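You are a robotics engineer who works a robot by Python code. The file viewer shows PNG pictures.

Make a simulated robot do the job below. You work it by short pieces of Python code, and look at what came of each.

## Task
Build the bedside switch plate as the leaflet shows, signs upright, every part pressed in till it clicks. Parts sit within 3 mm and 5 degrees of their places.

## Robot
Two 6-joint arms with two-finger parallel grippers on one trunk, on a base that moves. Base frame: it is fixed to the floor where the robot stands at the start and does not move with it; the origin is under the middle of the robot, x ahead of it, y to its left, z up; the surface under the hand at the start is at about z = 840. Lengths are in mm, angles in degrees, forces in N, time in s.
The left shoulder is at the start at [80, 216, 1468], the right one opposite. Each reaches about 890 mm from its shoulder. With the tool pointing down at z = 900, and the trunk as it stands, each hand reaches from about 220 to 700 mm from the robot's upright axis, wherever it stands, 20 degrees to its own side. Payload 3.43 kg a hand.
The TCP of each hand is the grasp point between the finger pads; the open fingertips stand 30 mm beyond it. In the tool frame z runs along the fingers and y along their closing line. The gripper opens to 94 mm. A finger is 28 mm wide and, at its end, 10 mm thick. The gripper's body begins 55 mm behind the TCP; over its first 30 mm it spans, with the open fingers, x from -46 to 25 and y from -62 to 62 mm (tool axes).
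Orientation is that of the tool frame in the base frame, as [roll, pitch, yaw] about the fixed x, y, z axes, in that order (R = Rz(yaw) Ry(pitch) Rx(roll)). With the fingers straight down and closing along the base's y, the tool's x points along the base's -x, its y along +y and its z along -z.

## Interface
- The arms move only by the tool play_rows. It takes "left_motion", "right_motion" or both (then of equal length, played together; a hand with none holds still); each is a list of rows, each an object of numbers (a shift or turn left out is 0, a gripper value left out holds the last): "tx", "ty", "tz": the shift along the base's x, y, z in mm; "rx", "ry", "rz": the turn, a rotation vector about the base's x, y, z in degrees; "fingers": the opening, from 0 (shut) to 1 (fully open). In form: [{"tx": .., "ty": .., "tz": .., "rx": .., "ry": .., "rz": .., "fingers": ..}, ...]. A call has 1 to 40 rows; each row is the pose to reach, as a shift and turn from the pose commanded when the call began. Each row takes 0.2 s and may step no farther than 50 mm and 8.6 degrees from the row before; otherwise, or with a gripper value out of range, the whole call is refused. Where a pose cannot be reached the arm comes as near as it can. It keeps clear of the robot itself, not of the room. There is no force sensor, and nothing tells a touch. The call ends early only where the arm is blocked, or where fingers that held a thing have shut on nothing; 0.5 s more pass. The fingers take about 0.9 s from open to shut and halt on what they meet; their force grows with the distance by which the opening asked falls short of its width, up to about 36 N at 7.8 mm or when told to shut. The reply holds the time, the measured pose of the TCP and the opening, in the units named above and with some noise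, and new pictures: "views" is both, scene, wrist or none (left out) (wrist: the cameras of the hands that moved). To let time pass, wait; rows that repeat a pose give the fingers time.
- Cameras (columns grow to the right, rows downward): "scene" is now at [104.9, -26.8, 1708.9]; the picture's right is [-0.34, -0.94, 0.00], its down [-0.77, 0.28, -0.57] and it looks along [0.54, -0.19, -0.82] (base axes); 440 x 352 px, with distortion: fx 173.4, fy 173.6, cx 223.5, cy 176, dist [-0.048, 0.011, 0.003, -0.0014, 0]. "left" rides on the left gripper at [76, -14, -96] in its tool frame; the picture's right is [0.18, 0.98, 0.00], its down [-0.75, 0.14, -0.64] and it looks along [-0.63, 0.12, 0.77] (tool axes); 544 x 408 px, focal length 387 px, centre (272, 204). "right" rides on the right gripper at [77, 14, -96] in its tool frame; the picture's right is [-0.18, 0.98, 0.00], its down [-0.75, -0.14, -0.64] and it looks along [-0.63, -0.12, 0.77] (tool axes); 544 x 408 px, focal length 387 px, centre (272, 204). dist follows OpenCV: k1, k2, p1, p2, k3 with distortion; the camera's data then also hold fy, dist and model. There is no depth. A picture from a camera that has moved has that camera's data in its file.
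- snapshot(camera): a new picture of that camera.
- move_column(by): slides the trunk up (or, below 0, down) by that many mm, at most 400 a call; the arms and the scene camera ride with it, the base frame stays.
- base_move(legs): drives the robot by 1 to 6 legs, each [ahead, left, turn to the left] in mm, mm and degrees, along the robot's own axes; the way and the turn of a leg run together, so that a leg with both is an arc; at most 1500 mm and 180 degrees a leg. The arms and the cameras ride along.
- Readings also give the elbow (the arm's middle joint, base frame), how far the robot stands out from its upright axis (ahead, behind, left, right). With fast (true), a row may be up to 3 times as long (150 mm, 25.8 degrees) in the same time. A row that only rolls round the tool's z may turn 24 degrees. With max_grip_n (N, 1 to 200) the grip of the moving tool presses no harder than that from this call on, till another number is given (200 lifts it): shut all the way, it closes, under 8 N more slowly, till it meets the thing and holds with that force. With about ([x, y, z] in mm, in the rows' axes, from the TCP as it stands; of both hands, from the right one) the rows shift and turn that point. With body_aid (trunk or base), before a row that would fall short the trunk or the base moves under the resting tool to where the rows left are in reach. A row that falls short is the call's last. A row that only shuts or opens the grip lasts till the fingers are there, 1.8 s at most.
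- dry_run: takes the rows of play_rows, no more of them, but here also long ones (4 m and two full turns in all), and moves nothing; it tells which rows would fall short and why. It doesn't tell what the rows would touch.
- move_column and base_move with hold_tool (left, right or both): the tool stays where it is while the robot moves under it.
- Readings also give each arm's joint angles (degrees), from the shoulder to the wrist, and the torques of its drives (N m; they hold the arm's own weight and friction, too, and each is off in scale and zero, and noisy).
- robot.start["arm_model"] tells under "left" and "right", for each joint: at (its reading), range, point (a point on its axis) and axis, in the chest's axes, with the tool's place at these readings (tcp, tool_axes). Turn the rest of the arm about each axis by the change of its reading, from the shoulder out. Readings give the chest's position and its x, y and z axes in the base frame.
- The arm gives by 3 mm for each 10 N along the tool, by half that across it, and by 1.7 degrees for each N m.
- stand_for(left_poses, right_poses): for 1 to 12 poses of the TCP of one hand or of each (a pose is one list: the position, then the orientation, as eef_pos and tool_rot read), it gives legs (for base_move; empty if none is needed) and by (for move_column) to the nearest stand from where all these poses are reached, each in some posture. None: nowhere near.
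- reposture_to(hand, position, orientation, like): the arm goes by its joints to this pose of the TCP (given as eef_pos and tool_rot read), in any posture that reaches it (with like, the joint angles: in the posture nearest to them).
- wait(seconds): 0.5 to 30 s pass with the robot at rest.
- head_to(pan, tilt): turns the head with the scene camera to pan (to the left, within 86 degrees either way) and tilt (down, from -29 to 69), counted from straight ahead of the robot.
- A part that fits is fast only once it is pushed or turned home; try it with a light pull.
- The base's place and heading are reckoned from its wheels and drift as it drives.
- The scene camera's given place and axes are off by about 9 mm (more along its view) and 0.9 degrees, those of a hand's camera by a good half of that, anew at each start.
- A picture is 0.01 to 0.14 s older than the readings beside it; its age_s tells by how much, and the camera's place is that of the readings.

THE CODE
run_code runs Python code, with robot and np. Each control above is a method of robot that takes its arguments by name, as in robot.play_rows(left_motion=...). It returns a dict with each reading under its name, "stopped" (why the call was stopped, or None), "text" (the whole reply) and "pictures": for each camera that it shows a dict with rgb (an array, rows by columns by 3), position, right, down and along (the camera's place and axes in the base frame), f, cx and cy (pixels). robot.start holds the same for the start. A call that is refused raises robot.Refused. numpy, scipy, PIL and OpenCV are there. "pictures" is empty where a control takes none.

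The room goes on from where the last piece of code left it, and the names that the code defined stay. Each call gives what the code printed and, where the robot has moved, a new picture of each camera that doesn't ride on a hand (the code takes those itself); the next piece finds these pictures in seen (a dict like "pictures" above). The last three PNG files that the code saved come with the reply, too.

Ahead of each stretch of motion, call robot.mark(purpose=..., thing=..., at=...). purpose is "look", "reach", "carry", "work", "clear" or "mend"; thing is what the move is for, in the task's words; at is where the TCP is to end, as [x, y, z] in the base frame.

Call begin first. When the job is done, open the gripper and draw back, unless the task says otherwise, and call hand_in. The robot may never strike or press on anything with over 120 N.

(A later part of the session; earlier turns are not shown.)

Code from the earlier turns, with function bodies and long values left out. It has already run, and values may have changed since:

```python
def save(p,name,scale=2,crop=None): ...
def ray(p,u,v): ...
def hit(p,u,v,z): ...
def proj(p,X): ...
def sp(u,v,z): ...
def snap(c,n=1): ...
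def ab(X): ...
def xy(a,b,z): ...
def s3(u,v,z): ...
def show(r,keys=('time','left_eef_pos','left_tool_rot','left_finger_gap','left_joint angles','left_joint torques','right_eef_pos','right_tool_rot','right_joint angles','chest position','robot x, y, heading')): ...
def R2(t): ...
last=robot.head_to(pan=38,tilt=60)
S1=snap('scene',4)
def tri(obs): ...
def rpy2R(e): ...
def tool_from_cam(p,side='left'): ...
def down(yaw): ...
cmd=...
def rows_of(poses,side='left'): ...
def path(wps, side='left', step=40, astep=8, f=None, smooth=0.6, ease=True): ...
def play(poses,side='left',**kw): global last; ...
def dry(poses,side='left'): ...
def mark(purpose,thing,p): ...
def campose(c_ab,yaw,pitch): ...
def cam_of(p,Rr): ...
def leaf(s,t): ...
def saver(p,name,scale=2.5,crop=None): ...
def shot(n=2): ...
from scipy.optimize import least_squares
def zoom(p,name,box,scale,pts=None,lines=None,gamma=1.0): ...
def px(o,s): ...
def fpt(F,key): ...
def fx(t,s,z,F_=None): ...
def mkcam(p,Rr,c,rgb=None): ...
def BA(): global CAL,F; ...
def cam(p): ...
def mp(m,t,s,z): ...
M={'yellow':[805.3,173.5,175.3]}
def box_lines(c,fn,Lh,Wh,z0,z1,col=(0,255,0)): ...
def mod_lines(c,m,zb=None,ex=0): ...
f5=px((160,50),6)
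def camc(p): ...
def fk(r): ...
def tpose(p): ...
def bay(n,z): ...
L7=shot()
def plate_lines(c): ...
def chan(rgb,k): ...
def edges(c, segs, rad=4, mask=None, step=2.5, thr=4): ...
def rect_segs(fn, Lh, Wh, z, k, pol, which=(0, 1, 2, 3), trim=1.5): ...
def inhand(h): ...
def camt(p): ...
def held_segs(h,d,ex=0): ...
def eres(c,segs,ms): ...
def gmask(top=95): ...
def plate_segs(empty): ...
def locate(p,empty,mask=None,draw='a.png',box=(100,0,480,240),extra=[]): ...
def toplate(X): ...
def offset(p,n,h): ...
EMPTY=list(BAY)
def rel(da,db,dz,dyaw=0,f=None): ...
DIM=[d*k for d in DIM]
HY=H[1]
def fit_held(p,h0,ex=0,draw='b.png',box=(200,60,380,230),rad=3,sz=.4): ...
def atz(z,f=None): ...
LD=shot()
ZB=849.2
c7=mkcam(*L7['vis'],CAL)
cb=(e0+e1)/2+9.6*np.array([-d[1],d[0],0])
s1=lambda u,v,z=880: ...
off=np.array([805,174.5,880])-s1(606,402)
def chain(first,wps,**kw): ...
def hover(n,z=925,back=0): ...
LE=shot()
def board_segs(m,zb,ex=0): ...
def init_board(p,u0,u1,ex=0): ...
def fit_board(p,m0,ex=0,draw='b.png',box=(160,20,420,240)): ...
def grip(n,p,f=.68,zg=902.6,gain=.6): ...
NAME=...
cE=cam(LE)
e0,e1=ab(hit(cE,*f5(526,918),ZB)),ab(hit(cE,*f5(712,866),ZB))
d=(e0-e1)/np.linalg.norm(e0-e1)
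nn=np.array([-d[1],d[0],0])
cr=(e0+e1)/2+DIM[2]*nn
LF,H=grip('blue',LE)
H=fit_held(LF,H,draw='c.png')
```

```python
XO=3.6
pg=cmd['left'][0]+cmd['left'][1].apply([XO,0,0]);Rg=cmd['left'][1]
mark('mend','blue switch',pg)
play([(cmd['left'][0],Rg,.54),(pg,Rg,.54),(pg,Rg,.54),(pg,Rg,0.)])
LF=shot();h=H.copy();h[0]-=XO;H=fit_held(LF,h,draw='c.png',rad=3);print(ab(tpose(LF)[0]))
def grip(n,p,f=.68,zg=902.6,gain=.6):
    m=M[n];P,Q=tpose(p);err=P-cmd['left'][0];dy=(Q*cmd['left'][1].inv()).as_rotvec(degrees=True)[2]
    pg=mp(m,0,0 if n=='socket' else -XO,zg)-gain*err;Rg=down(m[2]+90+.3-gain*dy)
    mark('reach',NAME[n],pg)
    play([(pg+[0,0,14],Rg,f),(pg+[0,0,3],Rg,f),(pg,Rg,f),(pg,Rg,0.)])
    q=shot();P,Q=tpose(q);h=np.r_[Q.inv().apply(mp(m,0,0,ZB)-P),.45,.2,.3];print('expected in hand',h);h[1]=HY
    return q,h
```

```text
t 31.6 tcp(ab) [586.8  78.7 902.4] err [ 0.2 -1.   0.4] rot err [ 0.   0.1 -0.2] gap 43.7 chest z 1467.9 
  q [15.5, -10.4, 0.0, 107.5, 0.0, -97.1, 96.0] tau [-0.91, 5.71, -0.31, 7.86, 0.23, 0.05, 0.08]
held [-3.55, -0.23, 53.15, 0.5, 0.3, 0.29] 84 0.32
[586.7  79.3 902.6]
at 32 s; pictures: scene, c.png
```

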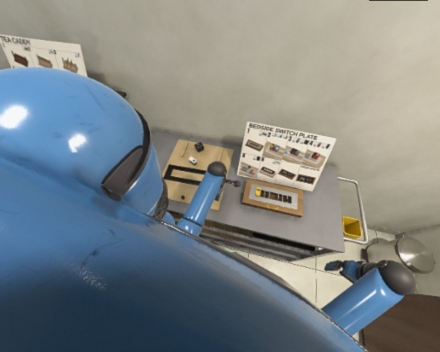

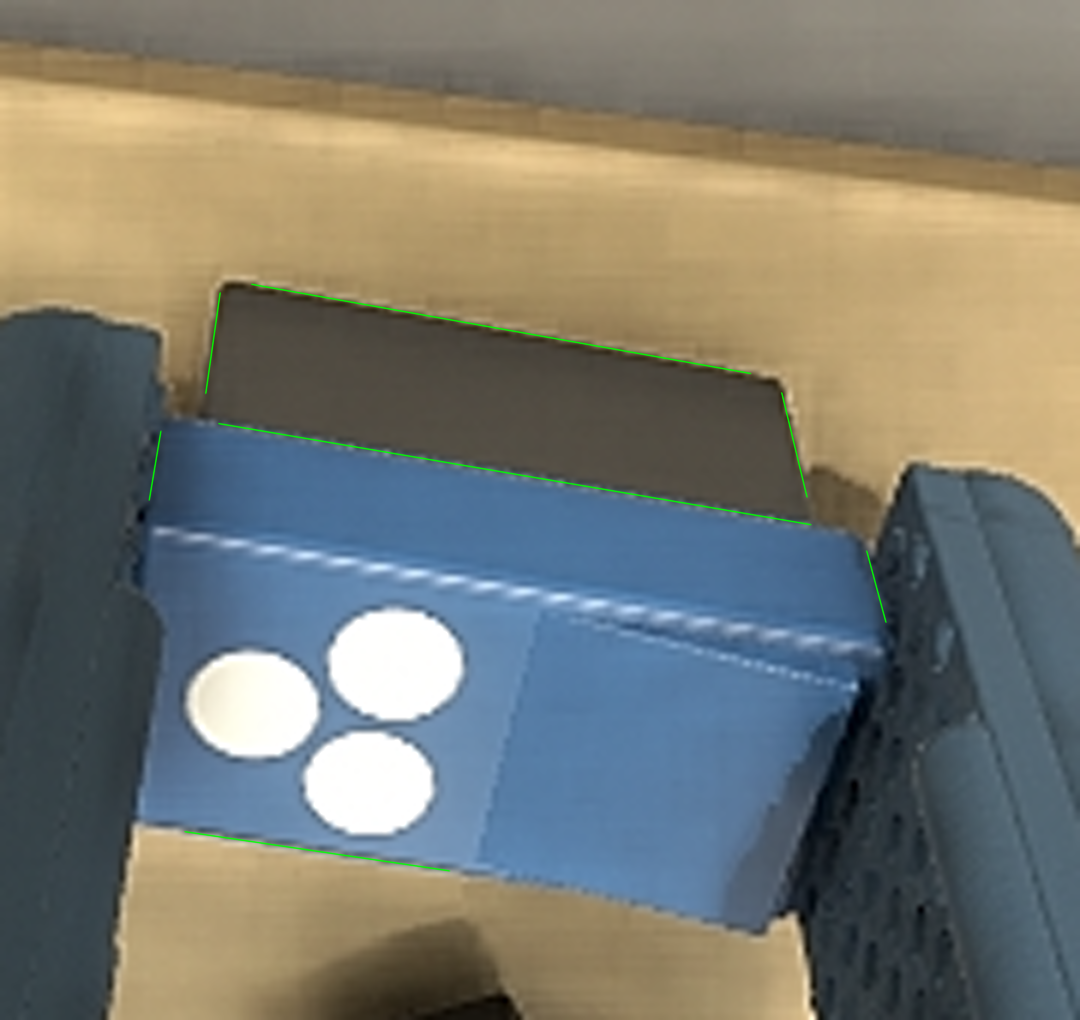

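```python
RP=down(89.95);BIAS=xy(.85,-1.3,.3)
def over(n,h,z): return bay(n,F['z']+z)-RP.apply(h[:3])+BIAS
mark('carry','blue switch',over('blue',H,-21.8))
p0=cmd['left'][0]
ps=path([(p0+[0,0,45],cmd['left'][1]),(xy(610,0,965),RP),(over('blue',H,36),RP),(over('blue',H,24),RP)],step=42,smooth=.4)+[(over('blue',H,12),RP,None),(over('blue',H,5),RP,None)]
print(np.array([ab(p[0]) for p in ps]))
play(ps)
EMPTY=EMPTY[1:]
LG=shot();locate(LG,EMPTY);H=fit_held(LG,H,rad=2,sz=.15);o,yw=offset(LG,'blue',H)
```

```text
[[ 586.6   79.7  922.8]
 [ 591.4   63.3  950.7]
 [ 602.9   24.3  959.5]
 [ 613.9  -15.3  965. ]
 [ 624.1  -55.7  965. ]
 [ 634.2  -96.   965. ]
 [ 644.1 -135.1  963.8]
 [ 646.6 -145.   953.1]
 [ 646.6 -145.   941.1]
 [ 646.6 -145.   934.1]]
t 34.1 tcp(ab) [ 646.7 -145.4  933.1] err [ 0.1 -0.4 -1. ] rot err [-0.1  0.1 -0.4] gap 43.7 chest z 1468.3 
  q [-12.9, 13.7, 0.0, 85.5, 0.1, -99.2, 127.9] tau [-0.58, 13.29, -0.3, 8.13, 0.25, 0.02, 0.05]
locate: read [ 646.98 -144.71  933.72] vis [ 646.61 -144.98  932.97] cmd [ 646.59 -144.96  934.07] drot [-0.02  0.   -0.04] rms 0.13 {0: -0.0, 2: -0.2, 4: 0.0, 5: 0.1, 11: -0.1, 12: -0.0, 13: 0.1, 15: -0.0, 17: 0.1, 18: -0.0}
held [-3.3, -0.26, 52.77, 0.46, 0.45, 0.17] 80 0.42
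bottom offset t,s,z [ 0.85 -1.63  4.56] yaw -0.06 lean t,s [-0.38  0.53]
at 34 s; pictures: scene, a.png, b.png
```

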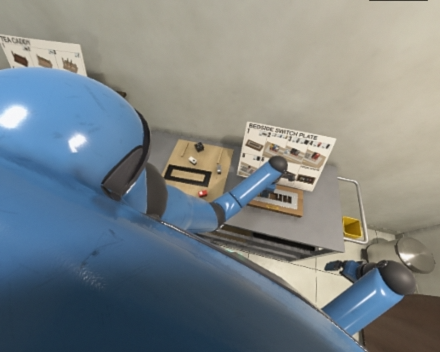

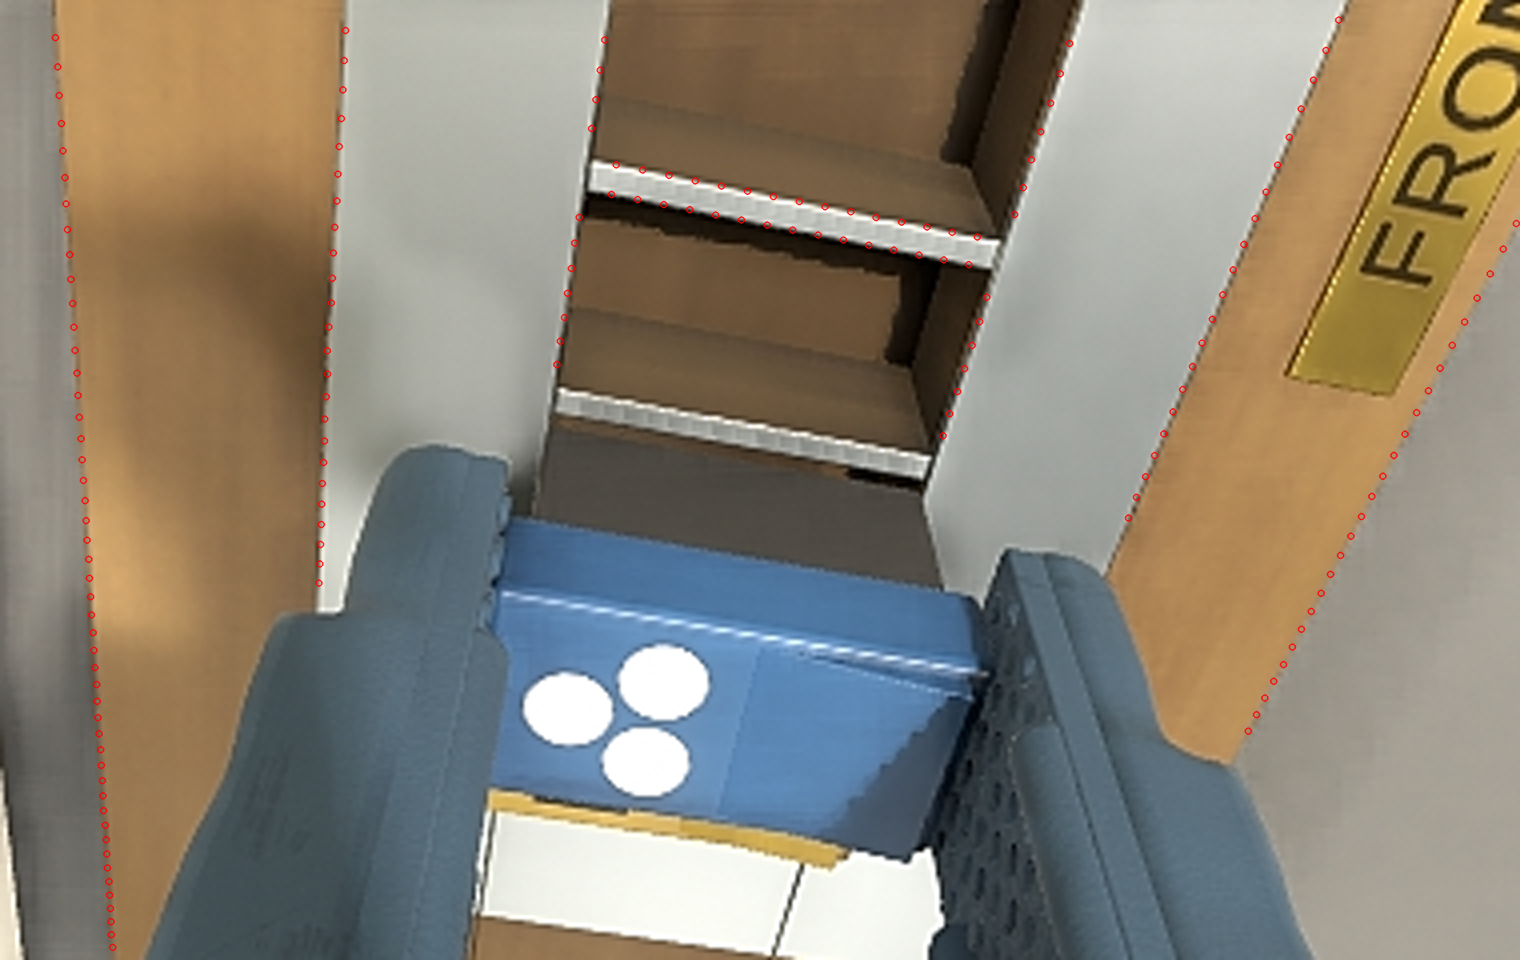

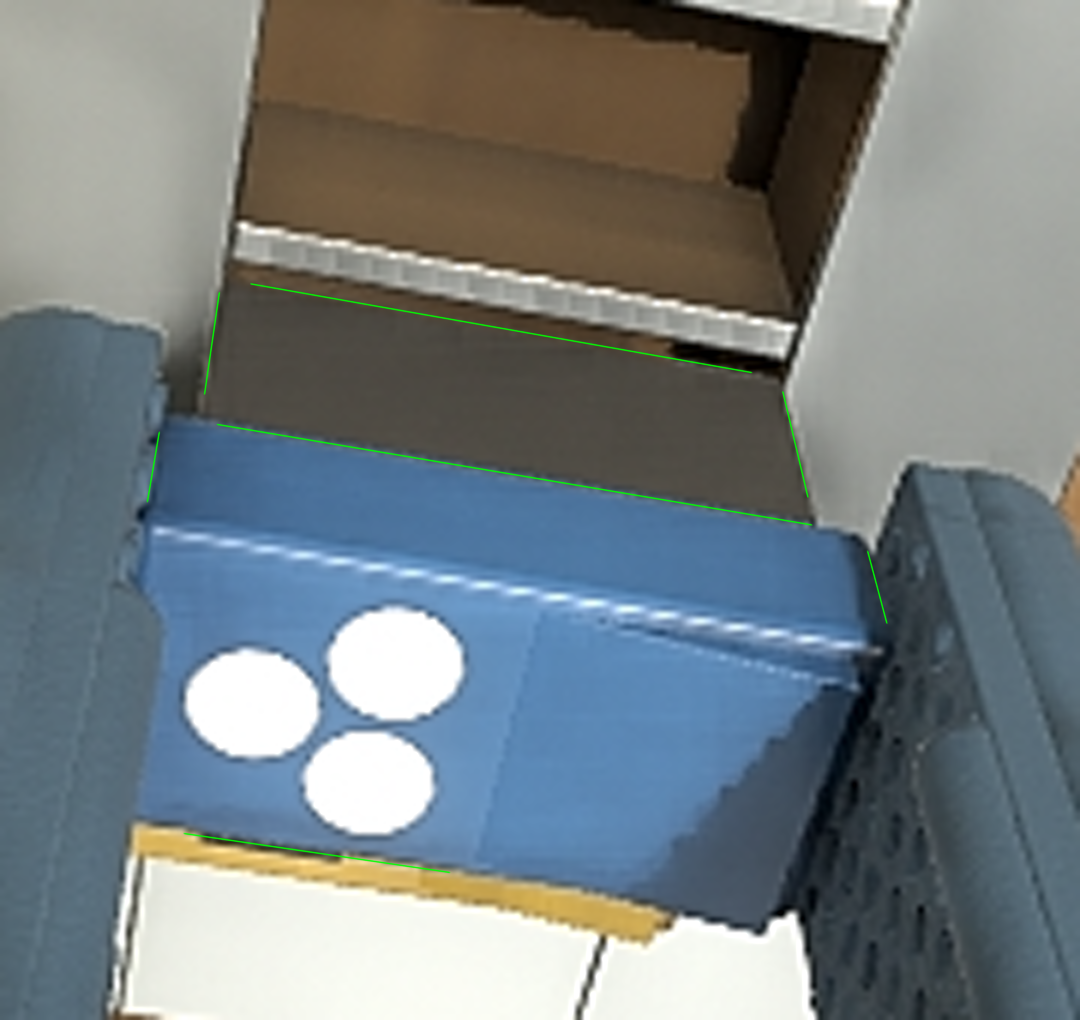

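```python
BIAS=xy(.3,-.5,.5)
def enter(n,o,yw,depth=4):
    mark('work',NAME[n],over(n,H,-21.8))
    play([rel(-o[0],-o[1],-(o[2]-2.5),-yw),rel(-o[0],-o[1],-(o[2]-1.2),-yw),rel(-o[0],-o[1],-o[2]-1,-yw),rel(-o[0],-o[1],-o[2]-depth,-yw)])
    p=shot();locate(p,EMPTY[1:],draw='a.png',box=(180,30,400,240),extra=EXTRA);o2,_=offset(p,n,H)
    return o2
def press(n,o,overp=5.5):
    z0=cmd['left'][0][2];zs=z0-(21.8+o[2])
    play([atz(z0-6),atz(zs+3),atz(zs-1.5),atz(zs-overp)])
    p=shot();locate(p,EMPTY[1:],draw='b.png',box=(180,30,400,240),extra=EXTRA);o2,_=offset(p,n,H)
    return zs,o2
def pull(n,zs):
    play([atz(zs-1),atz(zs+2.6)])
    p=shot();locate(p,EMPTY[1:],draw='c.png',box=(180,30,400,240),extra=EXTRA);o2,_=offset(p,n,H)
    return o2
def seat(n,o,yw):
    global zs
    o2=enter(n,o,yw)
    if o2[2]>-3: print('did not enter');return
    zs,o3=press(n,o2)
    if o3[2]>-21: print('not home');return
    o4=pull(n,zs);print('rise under pull',o4[2]-o3[2])
EXTRA=[]
H=np.array([-3.47,-.23,53.05,.5,.3,.28]);o,yw=offset(LG,'blue',H)
seat('blue',o,yw)
```

```text
bottom offset t,s,z [ 0.82 -1.46  4.29] yaw -0.17 lean t,s [-0.42  0.38]
t 35.1 tcp(ab) [ 646.4 -144.4  925.8] err [ 0.7 -0.9  0. ] rot err [-0.1 -0.   0.1] gap 43.7 chest z 1468.2 
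  q [-12.8, 13.4, 0.0, 84.5, 0.1, -97.9, 128.3] tau [-0.99, 12.5, -0.3, 8.24, 0.19, 0.04, 0.08]
locate: read [ 646.43 -143.07  925.9 ] vis [ 646.08 -143.    925.61] cmd [ 645.77 -143.5   925.78] drot [-0.01 -0.   -0.04] rms 0.14 {0: 0.1, 2: -0.2, 4: 0.0, 5: 0.1, 7: -0.1, 8: -0.0, 9: 0.1, 11: -0.1, 13: 0.2, 14: -0.0}
bottom offset t,s,z [ 0.3   0.51 -3.07] yaw 0.33 lean t,s [-0.48  0.38]
t 36.2 tcp(ab) [ 645.3 -143.1  906.7] err [-0.5  0.4  5.1] rot err [ 0.  -0.1  0.1] gap 43.7 chest z 1467.9 
  q [-13.0, 13.6, 0.0, 80.8, -0.1, -94.3, 128.5] tau [-1.31, 8.71, -0.27, 4.2, 0.66, 0.25, 0.06]
locate: read [ 645.66 -142.99  907.  ] vis [ 645.6  -143.32  906.88] cmd [ 645.77 -143.5   901.56] drot [ 0.04 -0.17 -0.04] rms 0.21 {0: 0.3, 2: -0.3, 4: -0.1, 5: 0.1, 7: -0.1, 8: -0.0, 9: 0.3, 11: -0.2, 13: 0.3, 14: -0.0}
bottom offset t,s,z [  0.09   0.31 -21.78] yaw 0.33 lean t,s [-0.78  0.24]
t 36.8 tcp(ab) [ 645.3 -143.   906.7] err [-0.4  0.5 -3. ] rot err [-0.1 -0.   0.1] gap 43.7 chest z 1468.1 
  q [-12.9, 13.1, 0.0, 81.7, 0.1, -94.7, 128.4] tau [-0.96, 12.99, -0.19, 9.51, 0.29, -0.48, 0.04]
locate: read [ 645.95 -143.09  907.41] vis [ 645.74 -143.26  906.56] cmd [ 645.77 -143.5   909.66] drot [ 0.04 -0.09 -0.06] rms 0.2 {0: 0.3, 2: -0.2, 4: -0.0, 5: 0.1, 7: -0.1, 8: -0.0, 9: 0.3, 11: -0.1, 13: 0.3, 14: -0.0}
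bottom offset t,s,z [  0.05   0.29 -22.11] yaw 0.32 lean t,s [-0.57  0.33]
rise under pull -0.33109381944166216
at 37 s; pictures: scene, a.png, b.png, c.png
```

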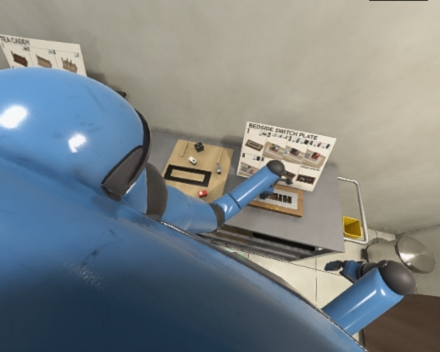

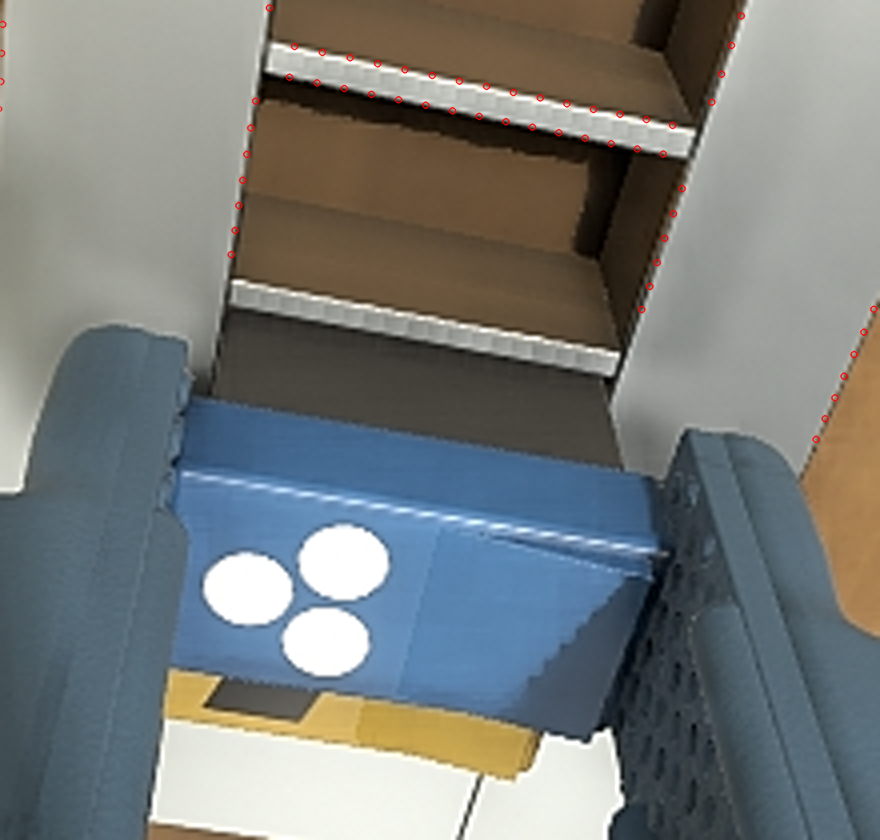

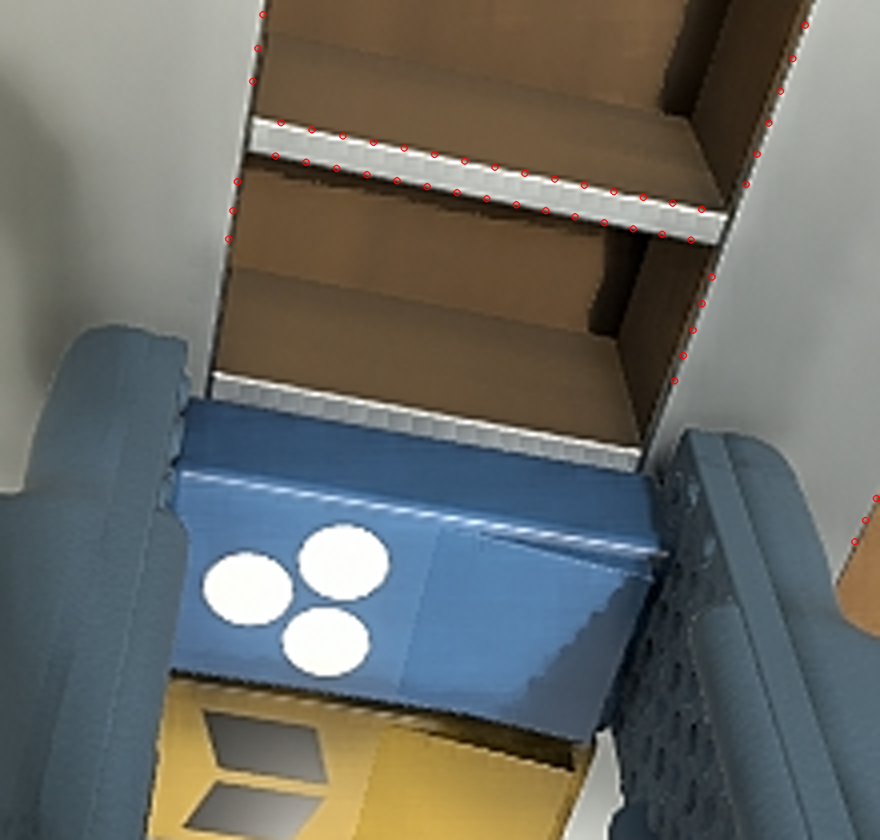

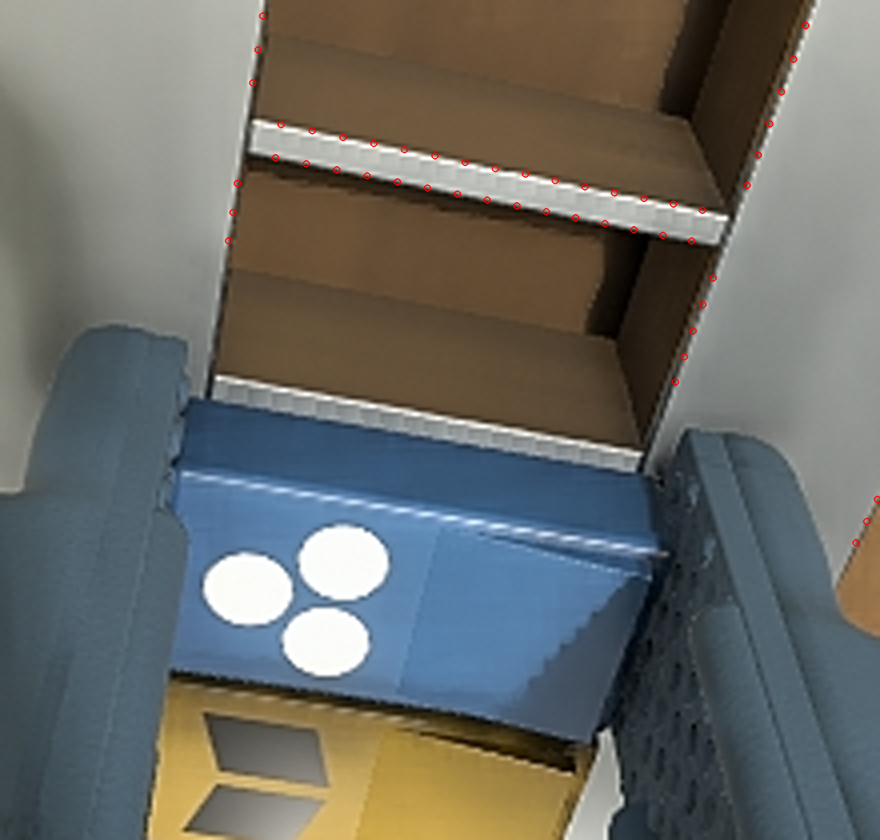

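```python
d=s1(515,435)-s1(478,407);psi=np.degrees(np.arctan2(d[1],d[0]));print(psi)
d=ab(sp(330,356,880))-ab(sp(293,338,880));psi2=np.degrees(np.arctan2(d[1],d[0]));print(psi2)
M['white']=[762,272,(psi+psi2)/2]
def release(n,f=.7):
    mark('clear',NAME[n],cmd['left'][0]+[0,0,40])
    play([atz(zs+.3),atz(zs+.3,f),atz(zs+20,f)][:2])
release('blue',.72)
mark('reach','white switch',mp(M['white'],0,-XO,902))
hv=hover('white',928,XO)
play(path([atz(950)[:2],(hv[0]+xy(-15,-40,35),down(M['white'][2]+100)),hv],f=.72,step=45,astep=8.4))
LH=shot();zoom(LH,'a.png',(160,20,420,210),6);save(LH,'b.png',2)
```

```text
-117.784150002966
-114.63860564599086
t 37.7 tcp(ab) [ 644.  -142.8  908.3] err [-1.8  0.7  0.9] rot err [-0.1 -0.   0.1] gap 67.5 chest z 1467.7 
  q [-12.9, 13.1, 0.0, 81.7, 0.1, -94.7, 128.4] tau [-0.81, 13.26, -0.14, 7.94, 0.23, -0.05, 0.07]
t 41.4 tcp(ab) [757.1 273.  927. ] err [-1.7 -0.5 -1. ] rot err [-0.1 -0.   0.2] gap 67.5 chest z 1467.7 
  q [42.8, 20.0, 0.0, 75.2, 0.1, -95.2, -43.6] tau [-1.48, 15.08, -0.28, 7.68, 0.2, -0.11, 0.03]
at 41 s; pictures: scene, a.png, b.png
```

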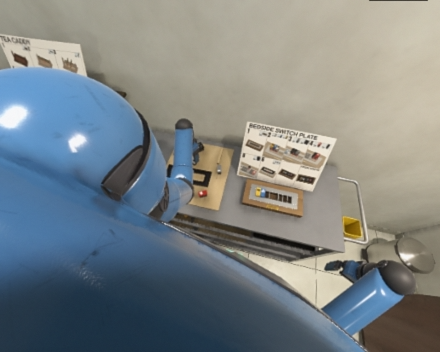

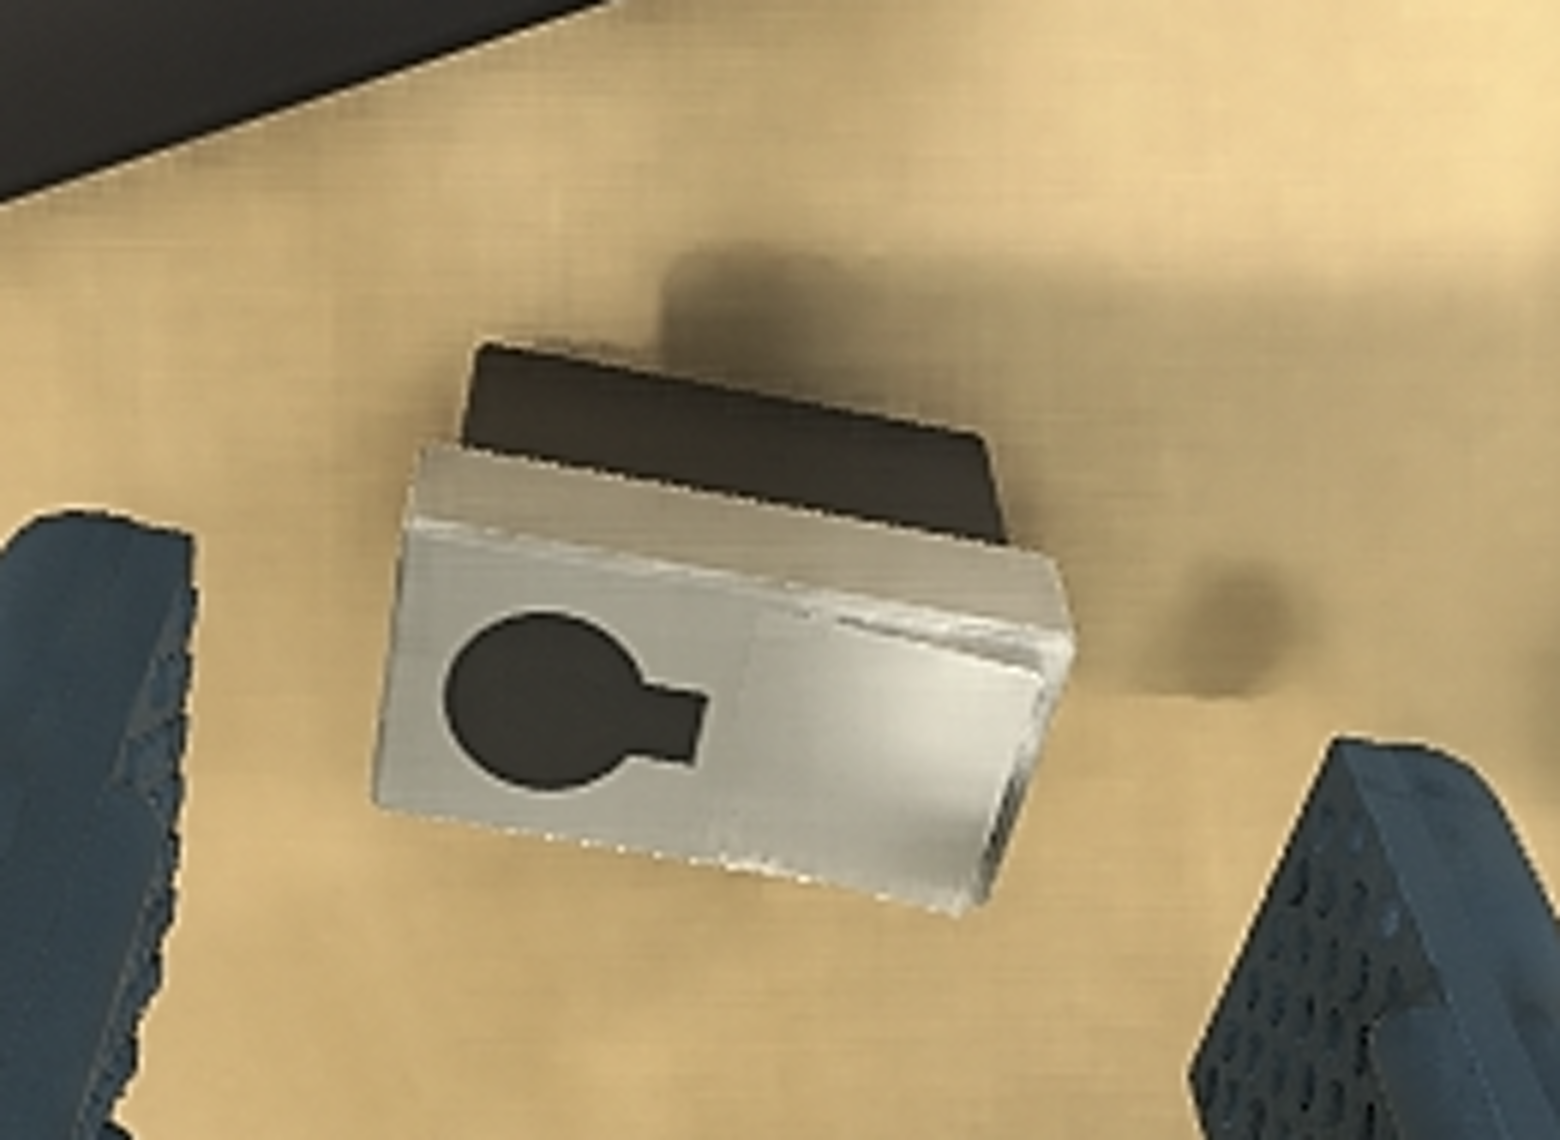

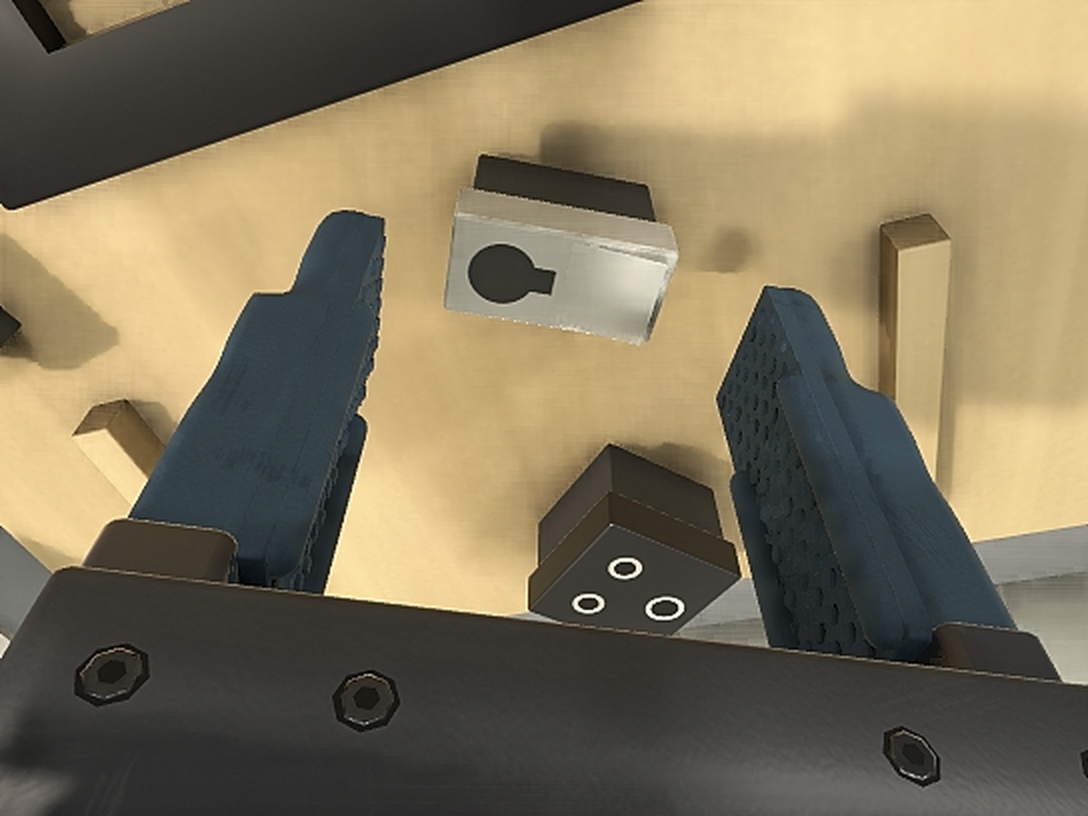

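```python
fH=px((160,20),6);cH=cam(LH)
M['white']=fit_board(LH,init_board(LH,fH(477,339),fH(987,435)),draw=None)
zt=ZB+33.6
rs=[ab(hit(cH,u/2,v/2,zt)) for u,v in [(664.5,608),(624.5,568),(588,603.5)]];cs=[ab(hit(cH,u/2,v/2,zt)) for u,v in [(611,523),(529,609),(740,576)]]
print('rings',rs,'corners',cs)
d=rs[0]-(rs[1]+rs[2])/2;print(np.degrees(np.arctan2(d[1],d[0])));d=cs[2]-cs[0];c_=(cs[1]+cs[2])/2
M['socket']=[c_[0],c_[1],np.degrees(np.arctan2(d[1],d[0]))];print(M['socket'],np.linalg.norm(d),np.linalg.norm(cs[1]-cs[0]))
LI,H=grip('white',LH,f=.72);H=fit_held(LI,H,draw='c.png')
assert 42<last['left_finger_gap']<45 and -5.5<H[0]<-2.3
def carry(n,via):
    mark('carry',NAME[n],over(n,H,-21.8))
    p0=cmd['left'][0]
    ps=path([(p0+[0,0,45],cmd['left'][1])]+via+[(over(n,H,36),RP),(over(n,H,24),RP)],step=42,astep=8.4,smooth=.4)+[(over(n,H,12),RP,None),(over(n,H,5),RP,None)]
    play(ps)
carry('white',[(xy(690,50,968),down(35))])
EMPTY=EMPTY[1:]
LJ=shot();locate(LJ,EMPTY);fit_held(LJ,H,rad=2,sz=.15);o,yw=offset(LJ,'white',H)
```

```text
edge len 39.82
board fit [757.5, 271.13, -116.3, 851.18] 111 0.47 tool [757.5 272.6 927.5]
rings [array([873.9, 273.7, 882.8]), array([852.6, 265.9, 882.8]), array([866. , 252.3, 882.8])] corners [array([833.2, 266.2, 882.8]), array([864.2, 234.8, 882.8]), array([864.4, 296.8, 882.8])]
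44.84561747129273
[np.float64(864.2962131353324), np.float64(265.7853974113628), np.float64(44.41615391020186)] 43.72830543991674 44.134137043736104
t 43.6 tcp(ab) [753.7 274.3 903.9] err [-1.3  1.   1. ] rot err [ 0.2  0.2 -0.1] gap 43.9 chest z 1467.7 
  q [42.9, 19.9, 0.0, 71.1, -0.2, -91.1, -43.7] tau [-1.2, 14.18, -0.27, 7.88, 0.18, 0.04, 0.09]
expected in hand [-5.  -0.7 54.2  0.5  0.2  0.3]
held [-4.24, -0.28, 53.75, 0.46, -0.03, 0.2] 86 0.2
t 47.8 tcp(ab) [ 645.3 -166.5  934.6] err [-0.5  1.6 -0.3] rot err [-0.1 -0.2  0.1] gap 43.9 chest z 1467.7 
  q [-15.3, 15.6, 0.0, 82.9, -0.1, -98.3, 130.5] tau [-1.11, 13.34, -0.36, 8.52, 0.19, 0.01, 0.05]
locate: read [ 644.93 -166.22  934.39] vis [ 644.89 -165.53  933.47] cmd [ 645.8  -168.1   934.87] drot [ 0.   -0.08 -0.1 ] rms 0.15 {0: 0.0, 2: -0.2, 4: 0.0, 5: 0.1, 11: -0.1, 13: 0.1, 14: -0.0}
held [-4.19, -0.23, 53.74, 0.49, 0.31, 0.29] 72 0.26
bottom offset t,s,z [-0.39  2.02  4.11] yaw 0.13 lean t,s [-0.7   0.01]
at 48 s; pictures: scene, c.png, a.png, b.png
```

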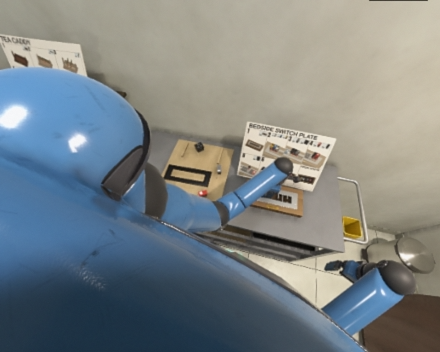

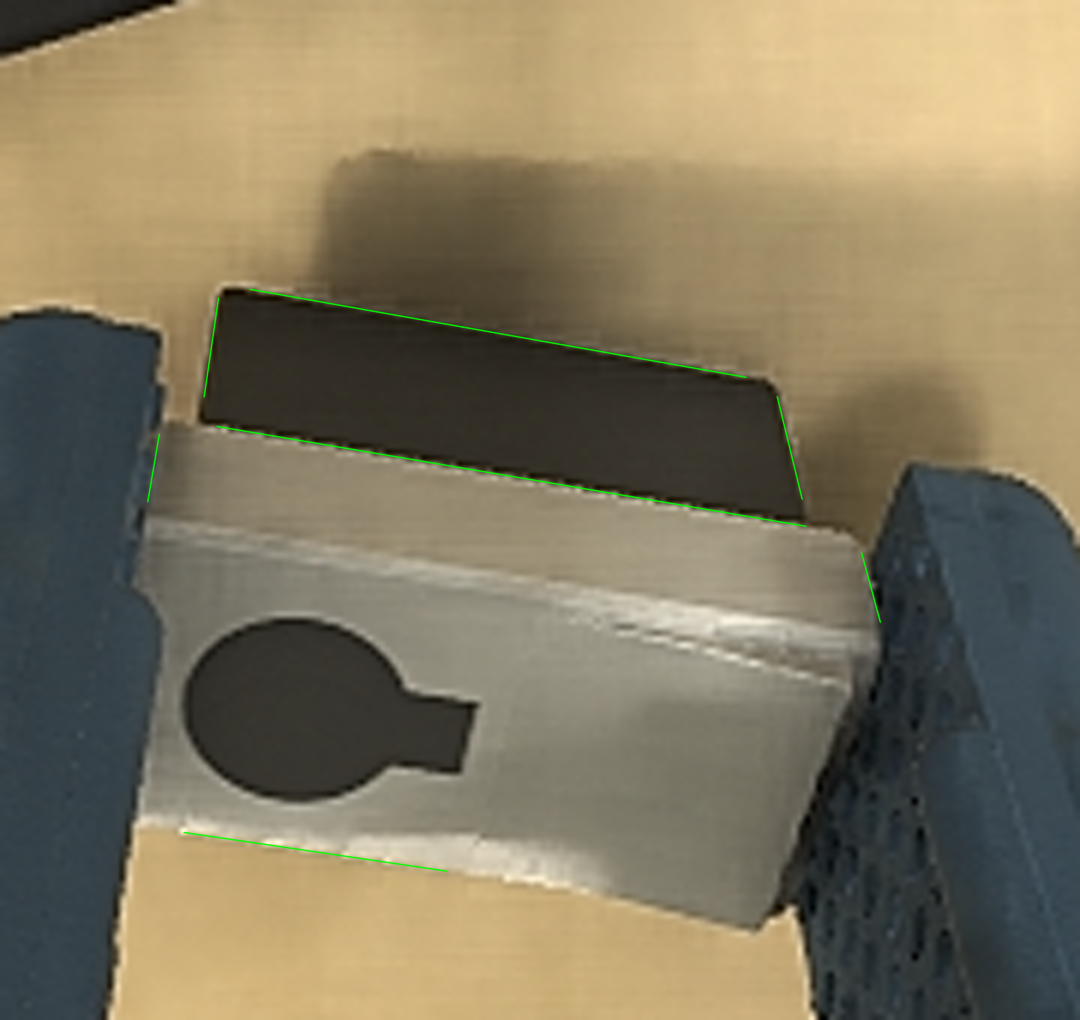

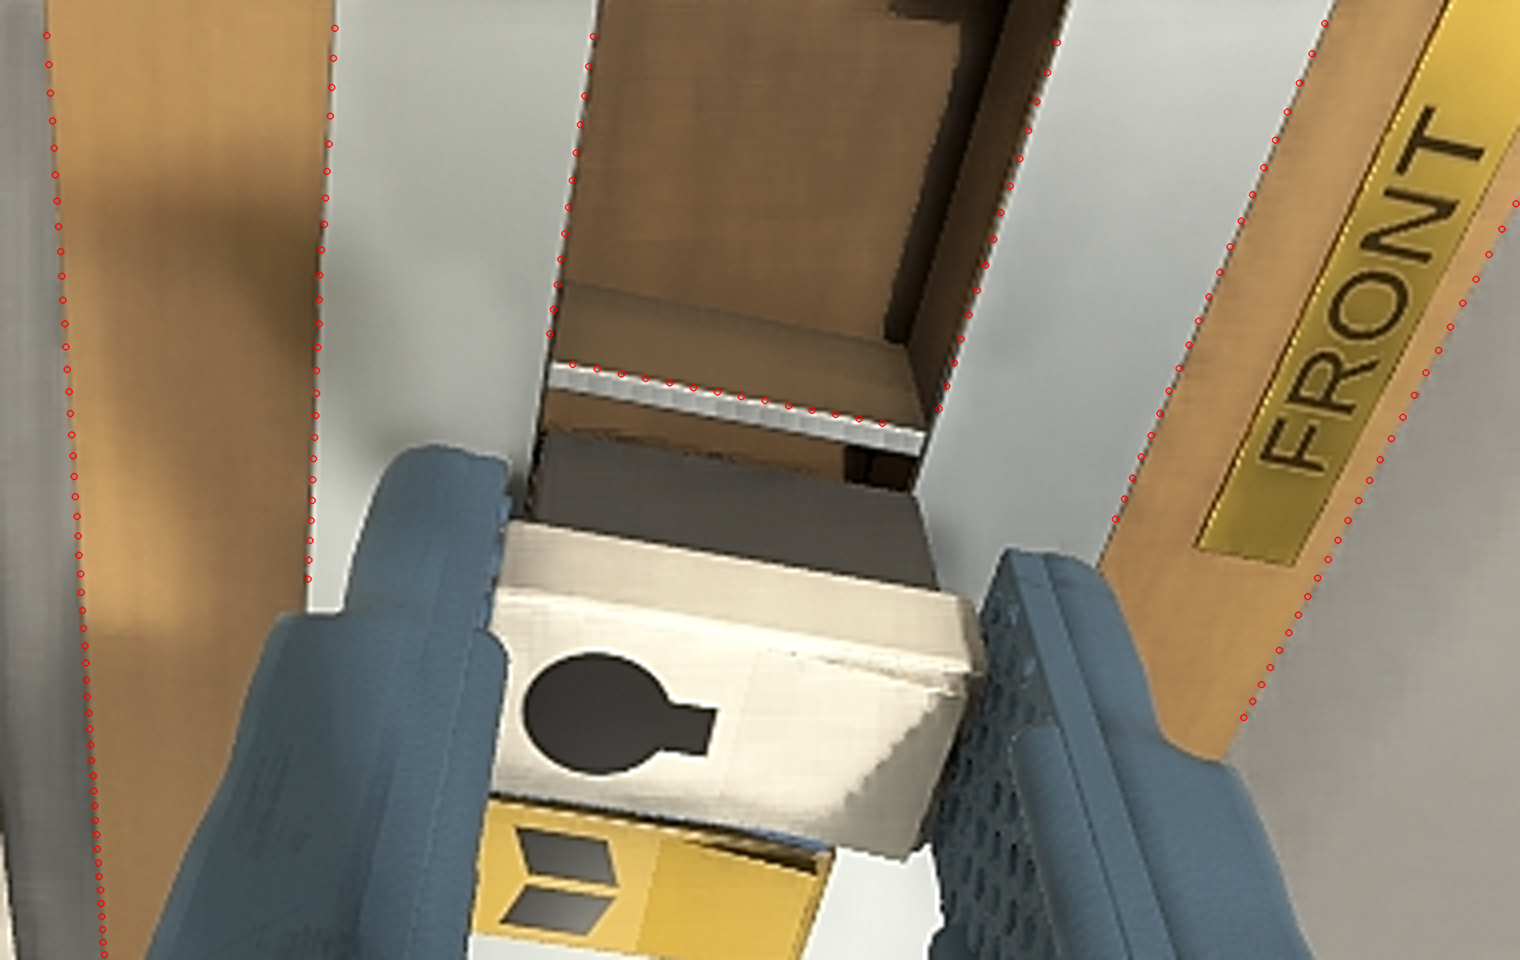

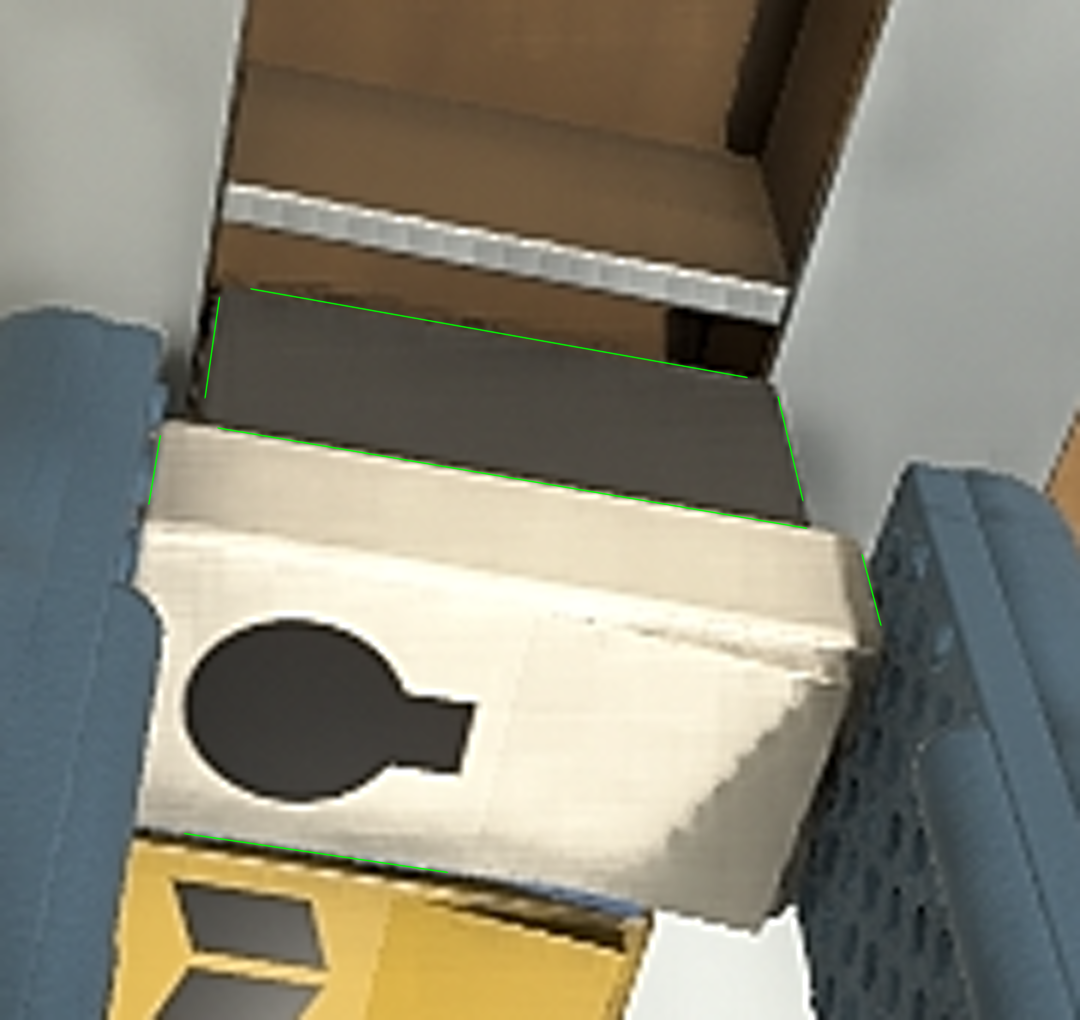

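```python
BIAS=xy(.4,-1.1,.8)
seat('white',o,0)
```

```text
t 49.1 tcp(ab) [ 644.4 -168.9  927.1] err [-1.8  1.2  0.3] rot err [ 0.2 -0.1 -0.2] gap 43.9 chest z 1467.9 
  q [-15.6, 16.1, 0.0, 80.9, -0.2, -97.1, 130.7] tau [-1.92, 14.99, -0.27, 8.55, 0.6, 0.59, 0.14]
locate: read [ 645.32 -168.39  927.23] vis [ 645.24 -168.25  927.81] cmd [ 646.2  -170.12  926.76] drot [-0.03 -0.06 -0.07] rms 0.16 {0: 0.1, 2: -0.3, 4: -0.0, 5: 0.1, 7: -0.1, 8: 0.1, 9: 0.1}
bottom offset t,s,z [-0.11 -0.5  -1.54] yaw 0.03 lean t,s [-0.59 -0.19]
did not enter
at 49 s; pictures: scene, a.png
```

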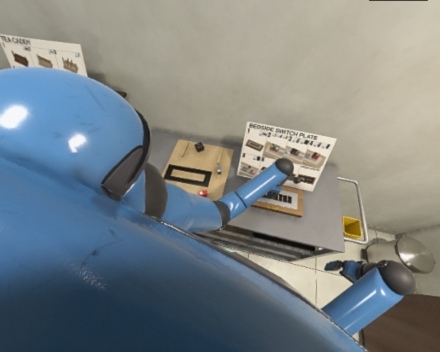

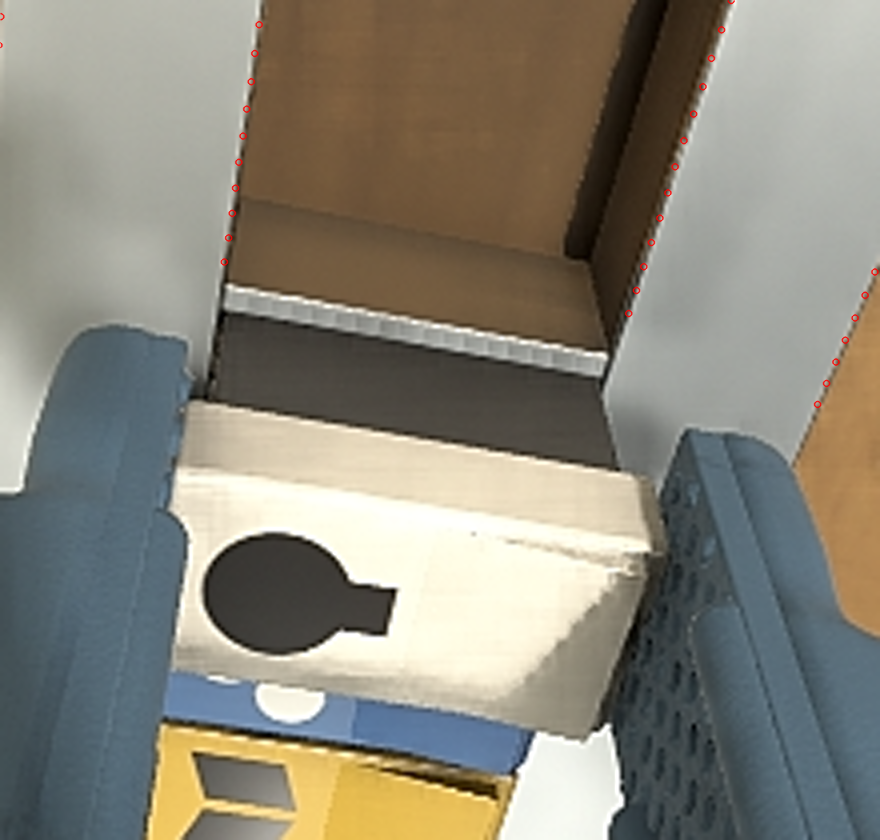

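```python
p=shot();locate(p,EMPTY[1:],draw=None);o2,_=offset(p,'white',H)
c=mkcam(*p['vis'],CAL,p['rgb']);ct=camt(p)
zoom(p,'a.png',(220,80,350,150),10)
zoom(p,'b.png',(220,80,350,150),10,lines=plate_lines(c)+[(*proj(ct,[sg[0],sg[1]]),(255,0,0)) for sg in held_segs(H,DIM)])
```

```text
locate: read [ 645.32 -168.39  927.23] vis [ 645.24 -168.25  927.81] cmd [ 646.2  -170.12  926.76] drot [-0.03 -0.06 -0.07] rms 0.16 {0: 0.1, 2: -0.3, 4: -0.0, 5: 0.1, 7: -0.1, 8: 0.1, 9: 0.1}
bottom offset t,s,z [-0.11 -0.5  -1.55] yaw 0.03 lean t,s [-0.59 -0.19]
at 49 s; pictures: a.png, b.png
```

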